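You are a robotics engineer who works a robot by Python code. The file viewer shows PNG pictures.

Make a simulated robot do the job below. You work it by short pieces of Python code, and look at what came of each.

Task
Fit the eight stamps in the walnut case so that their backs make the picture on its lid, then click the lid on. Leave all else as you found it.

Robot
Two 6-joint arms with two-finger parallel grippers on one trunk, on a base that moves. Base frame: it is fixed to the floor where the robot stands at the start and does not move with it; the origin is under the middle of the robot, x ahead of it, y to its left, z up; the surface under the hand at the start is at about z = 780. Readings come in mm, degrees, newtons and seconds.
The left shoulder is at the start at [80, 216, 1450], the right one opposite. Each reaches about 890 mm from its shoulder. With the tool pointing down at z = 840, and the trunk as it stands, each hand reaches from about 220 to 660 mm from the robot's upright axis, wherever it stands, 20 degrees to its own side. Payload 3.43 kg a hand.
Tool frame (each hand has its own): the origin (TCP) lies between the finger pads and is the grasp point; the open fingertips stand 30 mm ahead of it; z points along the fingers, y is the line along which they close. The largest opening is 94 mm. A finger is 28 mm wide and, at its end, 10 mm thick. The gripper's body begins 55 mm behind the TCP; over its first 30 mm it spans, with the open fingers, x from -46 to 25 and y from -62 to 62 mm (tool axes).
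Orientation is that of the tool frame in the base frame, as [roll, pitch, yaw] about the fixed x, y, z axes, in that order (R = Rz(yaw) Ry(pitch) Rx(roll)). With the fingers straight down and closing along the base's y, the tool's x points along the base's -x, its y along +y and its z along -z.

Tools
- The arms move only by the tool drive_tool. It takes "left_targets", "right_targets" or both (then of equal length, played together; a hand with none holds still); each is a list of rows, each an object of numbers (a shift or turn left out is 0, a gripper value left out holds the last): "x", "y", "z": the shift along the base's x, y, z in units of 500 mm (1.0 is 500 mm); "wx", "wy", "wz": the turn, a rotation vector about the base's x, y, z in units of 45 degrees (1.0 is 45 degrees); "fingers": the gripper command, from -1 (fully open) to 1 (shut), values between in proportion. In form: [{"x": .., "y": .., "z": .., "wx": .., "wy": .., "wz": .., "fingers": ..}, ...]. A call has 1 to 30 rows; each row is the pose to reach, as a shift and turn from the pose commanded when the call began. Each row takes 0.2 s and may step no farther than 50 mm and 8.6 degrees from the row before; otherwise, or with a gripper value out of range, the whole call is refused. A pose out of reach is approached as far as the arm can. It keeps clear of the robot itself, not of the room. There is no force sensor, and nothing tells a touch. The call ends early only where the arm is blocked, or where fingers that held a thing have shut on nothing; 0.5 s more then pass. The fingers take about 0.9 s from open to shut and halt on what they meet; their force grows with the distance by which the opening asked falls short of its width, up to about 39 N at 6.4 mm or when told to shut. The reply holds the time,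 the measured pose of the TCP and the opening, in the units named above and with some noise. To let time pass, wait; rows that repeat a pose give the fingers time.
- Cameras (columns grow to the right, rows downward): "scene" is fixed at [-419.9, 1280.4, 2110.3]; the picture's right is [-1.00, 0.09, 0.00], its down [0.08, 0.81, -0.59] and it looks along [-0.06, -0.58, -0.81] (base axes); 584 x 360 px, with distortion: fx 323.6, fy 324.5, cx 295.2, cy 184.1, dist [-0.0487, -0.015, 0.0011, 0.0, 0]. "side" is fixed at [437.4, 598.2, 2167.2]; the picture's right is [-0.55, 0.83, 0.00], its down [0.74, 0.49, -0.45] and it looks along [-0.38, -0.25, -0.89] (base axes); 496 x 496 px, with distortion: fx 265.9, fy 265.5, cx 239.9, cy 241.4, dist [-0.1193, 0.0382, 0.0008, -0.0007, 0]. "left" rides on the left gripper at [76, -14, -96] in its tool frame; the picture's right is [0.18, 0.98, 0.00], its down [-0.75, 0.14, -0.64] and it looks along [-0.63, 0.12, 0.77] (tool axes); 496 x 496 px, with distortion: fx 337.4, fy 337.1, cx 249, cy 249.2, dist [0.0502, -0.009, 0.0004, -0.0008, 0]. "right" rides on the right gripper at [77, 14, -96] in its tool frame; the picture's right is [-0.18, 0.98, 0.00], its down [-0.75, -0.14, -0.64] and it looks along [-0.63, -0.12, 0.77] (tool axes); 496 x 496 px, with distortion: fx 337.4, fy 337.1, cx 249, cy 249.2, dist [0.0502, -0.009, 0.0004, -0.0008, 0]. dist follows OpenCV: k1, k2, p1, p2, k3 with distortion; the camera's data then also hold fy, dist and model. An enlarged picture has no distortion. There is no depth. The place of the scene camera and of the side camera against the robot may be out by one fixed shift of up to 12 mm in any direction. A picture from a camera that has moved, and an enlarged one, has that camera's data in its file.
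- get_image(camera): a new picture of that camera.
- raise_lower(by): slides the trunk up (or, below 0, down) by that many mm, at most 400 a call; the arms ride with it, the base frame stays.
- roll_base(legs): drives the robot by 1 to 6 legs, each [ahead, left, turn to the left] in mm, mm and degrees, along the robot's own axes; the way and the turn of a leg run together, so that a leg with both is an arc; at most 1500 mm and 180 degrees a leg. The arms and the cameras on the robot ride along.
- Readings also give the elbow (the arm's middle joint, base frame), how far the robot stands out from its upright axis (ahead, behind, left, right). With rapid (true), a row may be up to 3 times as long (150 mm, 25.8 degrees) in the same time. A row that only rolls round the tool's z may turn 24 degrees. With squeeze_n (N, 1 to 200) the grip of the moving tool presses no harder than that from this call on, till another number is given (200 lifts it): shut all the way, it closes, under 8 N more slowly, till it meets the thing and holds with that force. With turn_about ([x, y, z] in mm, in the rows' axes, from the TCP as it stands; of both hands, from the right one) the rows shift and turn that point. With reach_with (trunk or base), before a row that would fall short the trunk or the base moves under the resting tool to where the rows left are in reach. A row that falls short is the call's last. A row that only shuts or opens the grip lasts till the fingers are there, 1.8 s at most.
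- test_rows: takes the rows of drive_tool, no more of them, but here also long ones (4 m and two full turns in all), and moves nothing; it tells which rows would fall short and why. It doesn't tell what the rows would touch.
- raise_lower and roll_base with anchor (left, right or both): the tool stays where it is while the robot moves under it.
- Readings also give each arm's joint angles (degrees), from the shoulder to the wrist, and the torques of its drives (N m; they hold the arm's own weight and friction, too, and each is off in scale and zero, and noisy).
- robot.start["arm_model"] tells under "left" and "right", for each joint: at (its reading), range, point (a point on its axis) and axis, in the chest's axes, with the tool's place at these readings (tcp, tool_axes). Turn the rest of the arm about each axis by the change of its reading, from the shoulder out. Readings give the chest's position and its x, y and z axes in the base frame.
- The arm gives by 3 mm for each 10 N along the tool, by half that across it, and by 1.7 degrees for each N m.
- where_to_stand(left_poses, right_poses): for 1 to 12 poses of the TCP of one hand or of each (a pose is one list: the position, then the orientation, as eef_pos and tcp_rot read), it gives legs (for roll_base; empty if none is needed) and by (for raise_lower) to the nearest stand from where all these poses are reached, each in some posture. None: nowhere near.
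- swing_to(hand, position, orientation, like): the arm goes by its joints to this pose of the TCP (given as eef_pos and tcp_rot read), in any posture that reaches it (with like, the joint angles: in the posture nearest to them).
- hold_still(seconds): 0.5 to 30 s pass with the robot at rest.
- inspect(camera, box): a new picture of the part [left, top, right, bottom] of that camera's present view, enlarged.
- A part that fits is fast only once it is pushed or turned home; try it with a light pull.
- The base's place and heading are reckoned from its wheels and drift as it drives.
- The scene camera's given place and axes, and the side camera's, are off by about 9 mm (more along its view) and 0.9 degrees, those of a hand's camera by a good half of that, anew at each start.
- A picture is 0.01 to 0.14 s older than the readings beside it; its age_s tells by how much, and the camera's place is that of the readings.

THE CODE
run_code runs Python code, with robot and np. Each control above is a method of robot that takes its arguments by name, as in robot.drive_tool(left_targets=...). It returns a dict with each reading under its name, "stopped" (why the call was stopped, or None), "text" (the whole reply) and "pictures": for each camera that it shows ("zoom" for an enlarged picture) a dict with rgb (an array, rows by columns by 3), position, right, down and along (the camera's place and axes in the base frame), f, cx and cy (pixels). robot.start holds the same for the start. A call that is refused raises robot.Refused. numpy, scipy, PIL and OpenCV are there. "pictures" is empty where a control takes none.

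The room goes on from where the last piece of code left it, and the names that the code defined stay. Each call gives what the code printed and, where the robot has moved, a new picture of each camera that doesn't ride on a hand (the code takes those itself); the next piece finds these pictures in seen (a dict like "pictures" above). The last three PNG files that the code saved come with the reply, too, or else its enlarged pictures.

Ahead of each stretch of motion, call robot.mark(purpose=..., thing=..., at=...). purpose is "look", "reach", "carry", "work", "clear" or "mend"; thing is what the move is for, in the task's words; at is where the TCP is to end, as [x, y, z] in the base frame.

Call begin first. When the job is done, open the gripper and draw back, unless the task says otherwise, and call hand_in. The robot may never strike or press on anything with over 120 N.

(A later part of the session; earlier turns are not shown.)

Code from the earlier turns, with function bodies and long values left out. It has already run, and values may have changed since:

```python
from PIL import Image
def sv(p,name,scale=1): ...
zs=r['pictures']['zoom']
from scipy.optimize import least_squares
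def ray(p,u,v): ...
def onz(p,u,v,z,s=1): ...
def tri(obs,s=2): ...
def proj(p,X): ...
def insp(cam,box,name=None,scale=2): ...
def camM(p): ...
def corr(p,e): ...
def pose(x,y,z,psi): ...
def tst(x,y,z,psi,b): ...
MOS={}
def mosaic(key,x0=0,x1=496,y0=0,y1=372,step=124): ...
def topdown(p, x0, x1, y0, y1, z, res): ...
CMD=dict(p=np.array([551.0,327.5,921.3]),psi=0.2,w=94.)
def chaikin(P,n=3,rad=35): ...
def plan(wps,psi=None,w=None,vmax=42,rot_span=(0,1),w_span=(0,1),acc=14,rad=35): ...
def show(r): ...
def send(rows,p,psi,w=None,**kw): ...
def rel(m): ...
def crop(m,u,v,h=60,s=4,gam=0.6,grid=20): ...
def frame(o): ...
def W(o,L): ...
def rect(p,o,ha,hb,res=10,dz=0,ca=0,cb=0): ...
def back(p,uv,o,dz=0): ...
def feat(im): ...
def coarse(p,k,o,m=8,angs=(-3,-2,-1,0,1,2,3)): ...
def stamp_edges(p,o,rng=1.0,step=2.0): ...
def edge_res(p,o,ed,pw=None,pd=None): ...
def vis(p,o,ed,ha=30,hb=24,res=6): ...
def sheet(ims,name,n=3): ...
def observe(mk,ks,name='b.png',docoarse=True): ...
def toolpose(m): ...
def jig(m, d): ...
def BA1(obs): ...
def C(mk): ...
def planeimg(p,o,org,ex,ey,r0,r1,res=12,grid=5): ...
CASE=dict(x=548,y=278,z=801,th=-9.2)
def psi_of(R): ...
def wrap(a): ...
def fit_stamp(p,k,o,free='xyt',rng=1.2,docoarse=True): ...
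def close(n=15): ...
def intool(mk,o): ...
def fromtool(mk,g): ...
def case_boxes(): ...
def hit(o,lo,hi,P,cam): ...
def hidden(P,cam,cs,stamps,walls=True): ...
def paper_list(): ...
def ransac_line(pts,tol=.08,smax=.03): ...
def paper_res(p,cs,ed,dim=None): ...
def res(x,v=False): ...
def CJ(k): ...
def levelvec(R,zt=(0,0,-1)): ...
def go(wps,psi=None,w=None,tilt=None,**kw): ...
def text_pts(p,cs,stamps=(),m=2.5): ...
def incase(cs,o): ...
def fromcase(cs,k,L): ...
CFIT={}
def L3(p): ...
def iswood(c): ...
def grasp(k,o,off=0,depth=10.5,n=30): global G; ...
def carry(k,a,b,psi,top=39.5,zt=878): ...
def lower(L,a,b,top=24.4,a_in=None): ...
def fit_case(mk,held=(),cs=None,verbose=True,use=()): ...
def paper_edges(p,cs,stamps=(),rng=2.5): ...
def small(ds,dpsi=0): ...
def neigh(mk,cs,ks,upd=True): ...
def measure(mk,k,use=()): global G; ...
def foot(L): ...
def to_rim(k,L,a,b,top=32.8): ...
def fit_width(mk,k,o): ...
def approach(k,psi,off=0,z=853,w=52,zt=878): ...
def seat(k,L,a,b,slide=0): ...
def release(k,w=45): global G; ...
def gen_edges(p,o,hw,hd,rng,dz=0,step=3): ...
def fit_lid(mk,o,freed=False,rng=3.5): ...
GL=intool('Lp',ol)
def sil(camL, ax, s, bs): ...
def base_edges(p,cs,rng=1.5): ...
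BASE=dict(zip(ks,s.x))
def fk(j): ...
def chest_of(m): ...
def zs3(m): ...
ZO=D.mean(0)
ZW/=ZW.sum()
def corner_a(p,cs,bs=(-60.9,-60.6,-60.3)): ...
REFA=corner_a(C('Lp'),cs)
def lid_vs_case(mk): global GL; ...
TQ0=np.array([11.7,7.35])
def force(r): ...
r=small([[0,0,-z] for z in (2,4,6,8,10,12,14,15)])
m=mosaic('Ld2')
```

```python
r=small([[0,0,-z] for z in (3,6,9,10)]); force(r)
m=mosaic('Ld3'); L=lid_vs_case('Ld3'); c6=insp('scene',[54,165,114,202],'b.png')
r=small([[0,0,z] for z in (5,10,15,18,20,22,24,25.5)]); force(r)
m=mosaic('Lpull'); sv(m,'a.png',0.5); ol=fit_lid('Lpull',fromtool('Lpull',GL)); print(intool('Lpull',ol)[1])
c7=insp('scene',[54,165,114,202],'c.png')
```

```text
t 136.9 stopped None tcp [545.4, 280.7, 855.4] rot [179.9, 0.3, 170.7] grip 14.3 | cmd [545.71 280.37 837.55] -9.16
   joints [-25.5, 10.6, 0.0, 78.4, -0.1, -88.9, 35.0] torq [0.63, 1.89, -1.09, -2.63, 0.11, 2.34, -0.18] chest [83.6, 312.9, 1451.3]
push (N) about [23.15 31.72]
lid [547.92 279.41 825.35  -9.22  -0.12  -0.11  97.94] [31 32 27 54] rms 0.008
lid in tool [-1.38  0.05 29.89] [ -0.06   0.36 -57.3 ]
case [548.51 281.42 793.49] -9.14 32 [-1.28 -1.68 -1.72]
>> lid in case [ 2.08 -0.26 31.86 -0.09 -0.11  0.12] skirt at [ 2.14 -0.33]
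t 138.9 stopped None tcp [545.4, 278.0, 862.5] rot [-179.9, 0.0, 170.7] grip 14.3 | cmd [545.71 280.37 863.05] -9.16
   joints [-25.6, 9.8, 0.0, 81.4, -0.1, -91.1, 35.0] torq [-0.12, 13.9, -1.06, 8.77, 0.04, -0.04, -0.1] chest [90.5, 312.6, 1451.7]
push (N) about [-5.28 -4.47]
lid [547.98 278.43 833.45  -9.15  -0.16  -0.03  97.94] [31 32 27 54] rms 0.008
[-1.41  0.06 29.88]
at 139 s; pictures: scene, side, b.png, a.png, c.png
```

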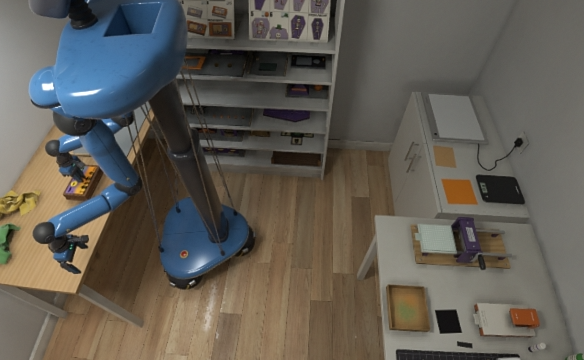

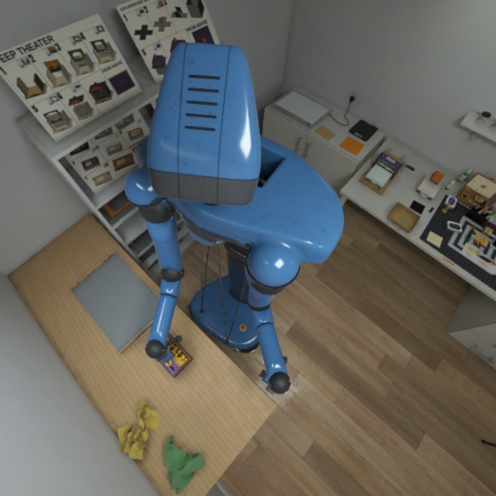

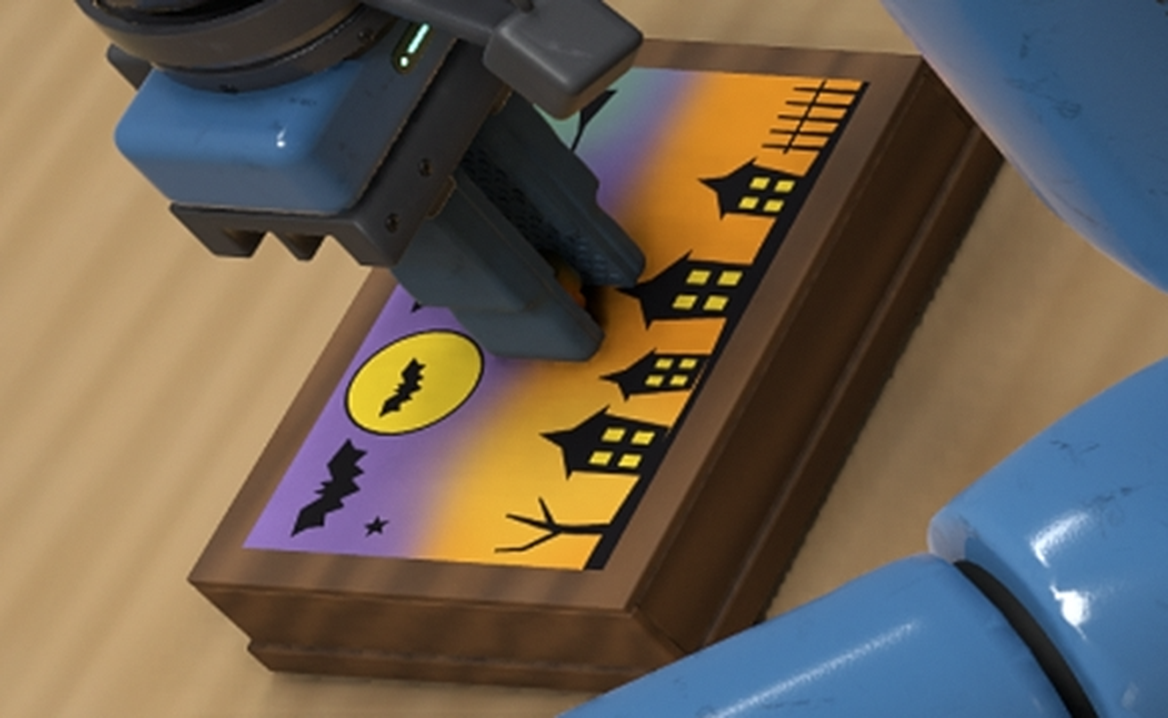

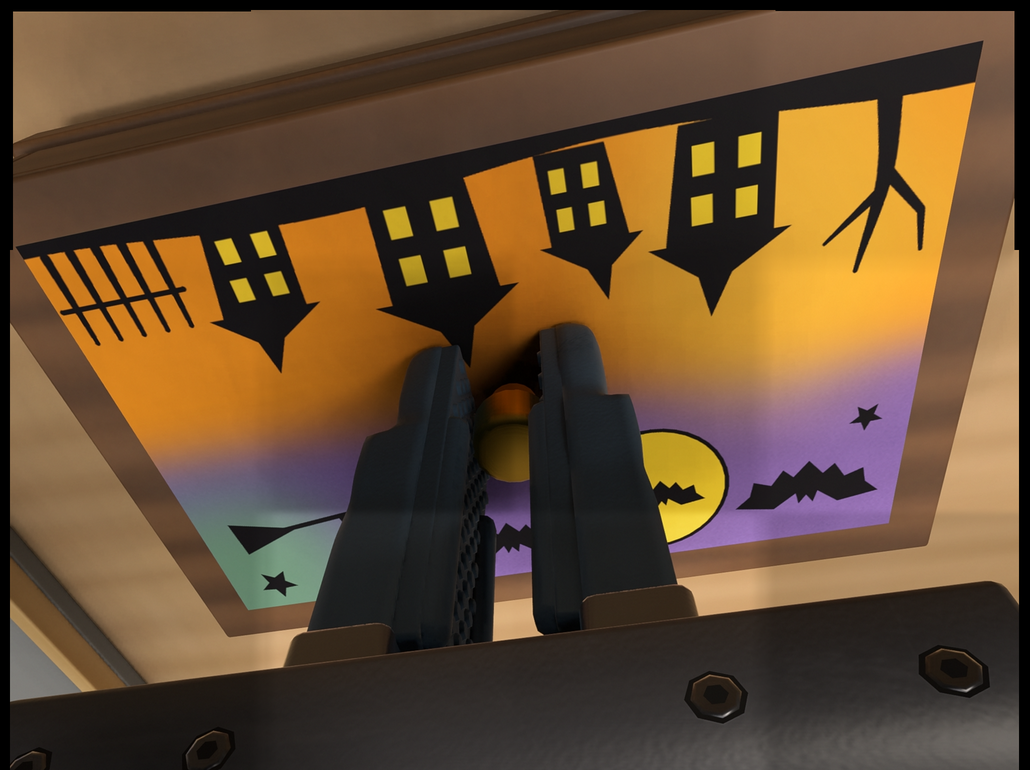

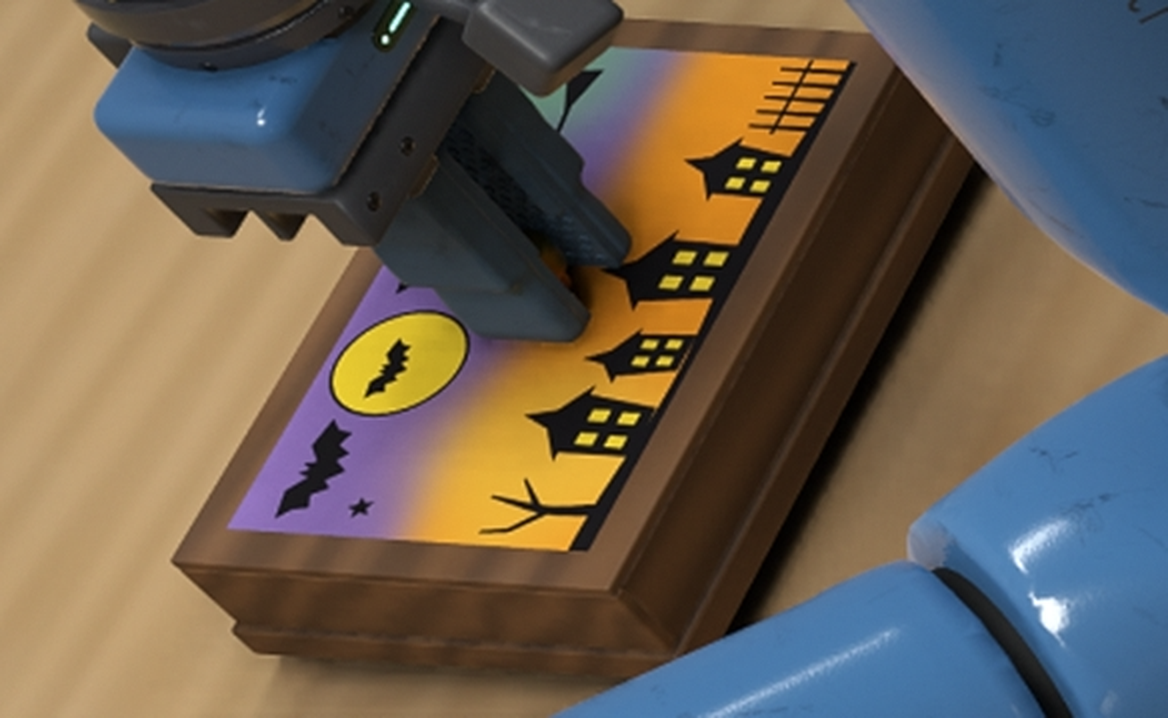

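```python
r=small([[0,0,-z] for z in (3,6,8,9)]); force(r)
c8=insp('scene',[54,165,114,202])
robot.mark(purpose='clear',thing='lid',at=[500,170,945])
r=send([dict(fingers=1-40/47)],CMD['p'],CMD['psi'],40)
p=CMD['p']
r=go([[p[0],p[1],925],[500,170,945]],w=94,w_span=(.25,.9))
zf=insp('side',[147,324,202,379],'a.png'); cf=insp('scene',[54,165,114,202],'b.png'); za=insp('side',[60,245,205,390])
Image.fromarray(np.hstack([zs['rgb'],za['rgb']])).save('c.png')
```

```text
t 140.0 stopped None tcp [545.6, 280.3, 855.3] rot [-179.9, 0.0, 170.7] grip 14.3 | cmd [545.71 280.37 854.05] -9.16
   joints [-25.5, 10.0, 0.0, 79.7, -0.1, -89.6, 35.0] torq [0.36, 14.18, -1.27, 8.55, 0.03, 0.06, -0.15] chest [90.2, 312.6, 1451.7]
push (N) about [-5.93 -3.8 ]
t 141.0 stopped None tcp [543.6, 279.4, 854.6] rot [-179.9, 0.0, 170.7] grip 39.7 | cmd [545.71 280.37 854.05] -9.16
   joints [-25.6, 10.0, 0.0, 79.6, -0.1, -89.6, 35.1] torq [0.49, 11.05, -1.38, 7.18, 0.06, 0.05, -0.11] chest [89.9, 313.3, 1451.0]
8 rows
t 143.0 stopped None tcp [498.0, 169.0, 946.4] rot [179.8, 0.1, 170.9] grip 93.8 | cmd [500. 170. 945.] -9.16
   joints [-11.8, -2.5, 0.0, 110.7, 0.1, -108.0, 21.0] torq [0.21, 7.68, -1.18, 6.84, -0.04, 0.13, -0.13] chest [89.8, 313.2, 1451.0]
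at 143 s; pictures: scene, side, a.png, b.png, c.png
```

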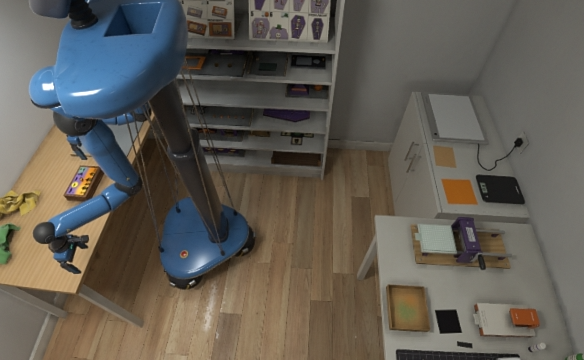

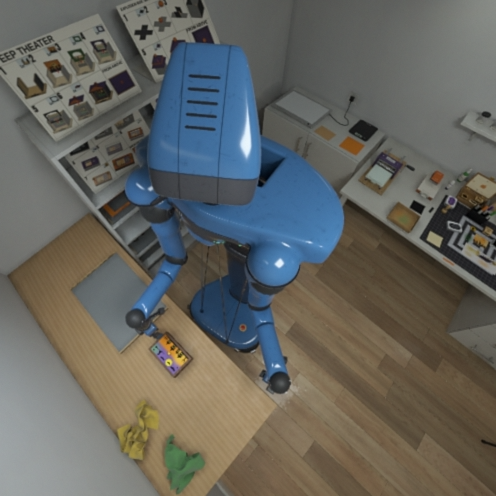

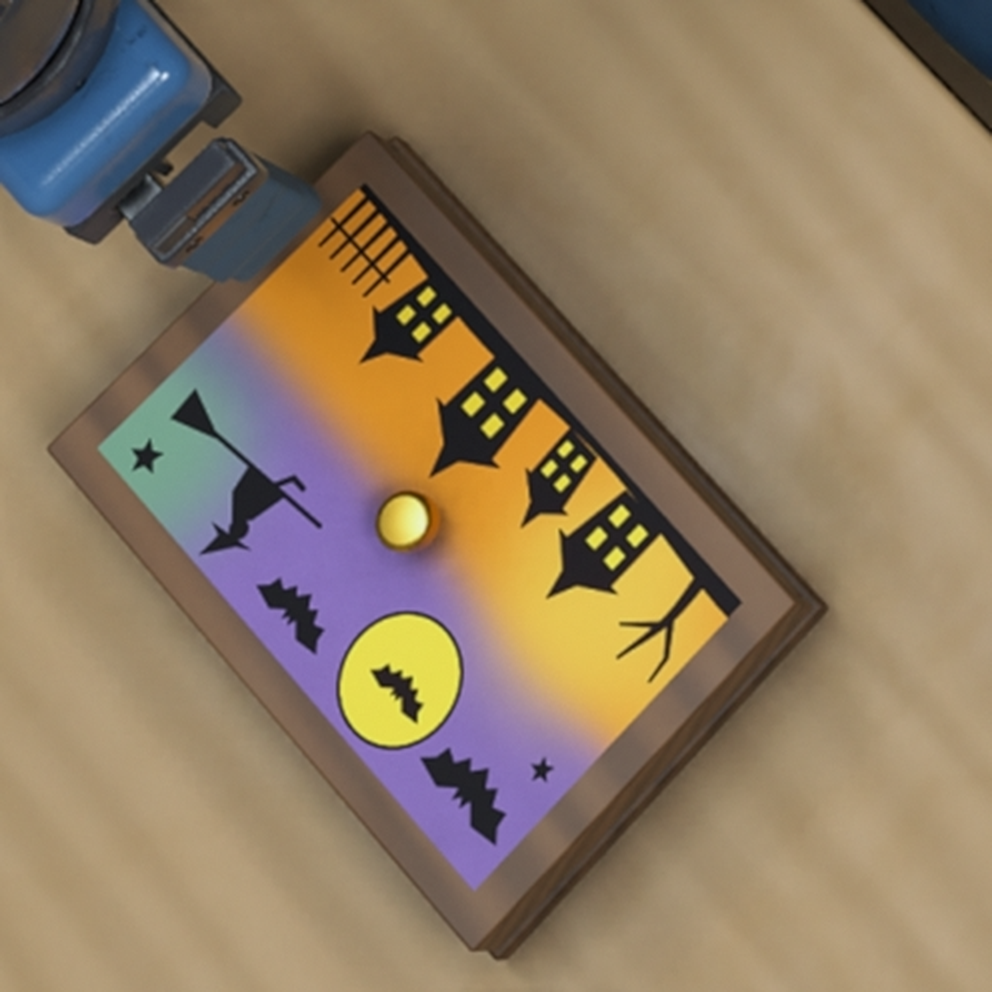

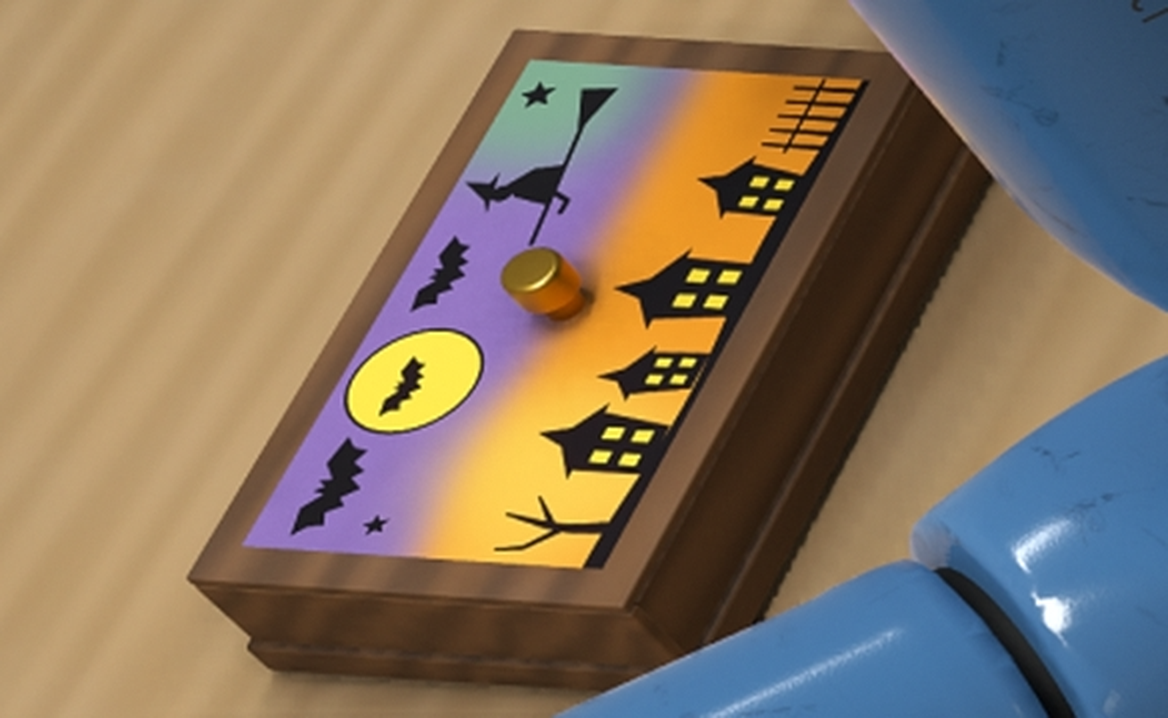

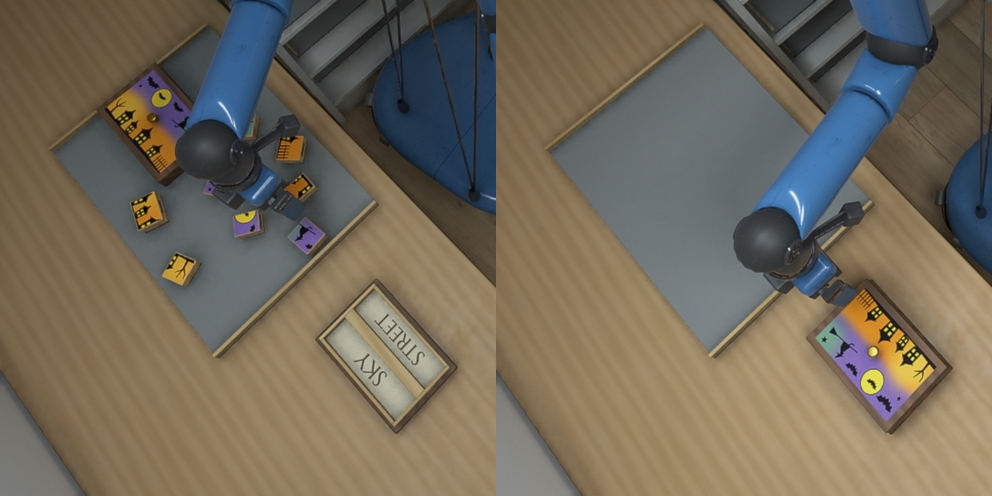

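Request:
hand_in()

```text
Handed in.
```

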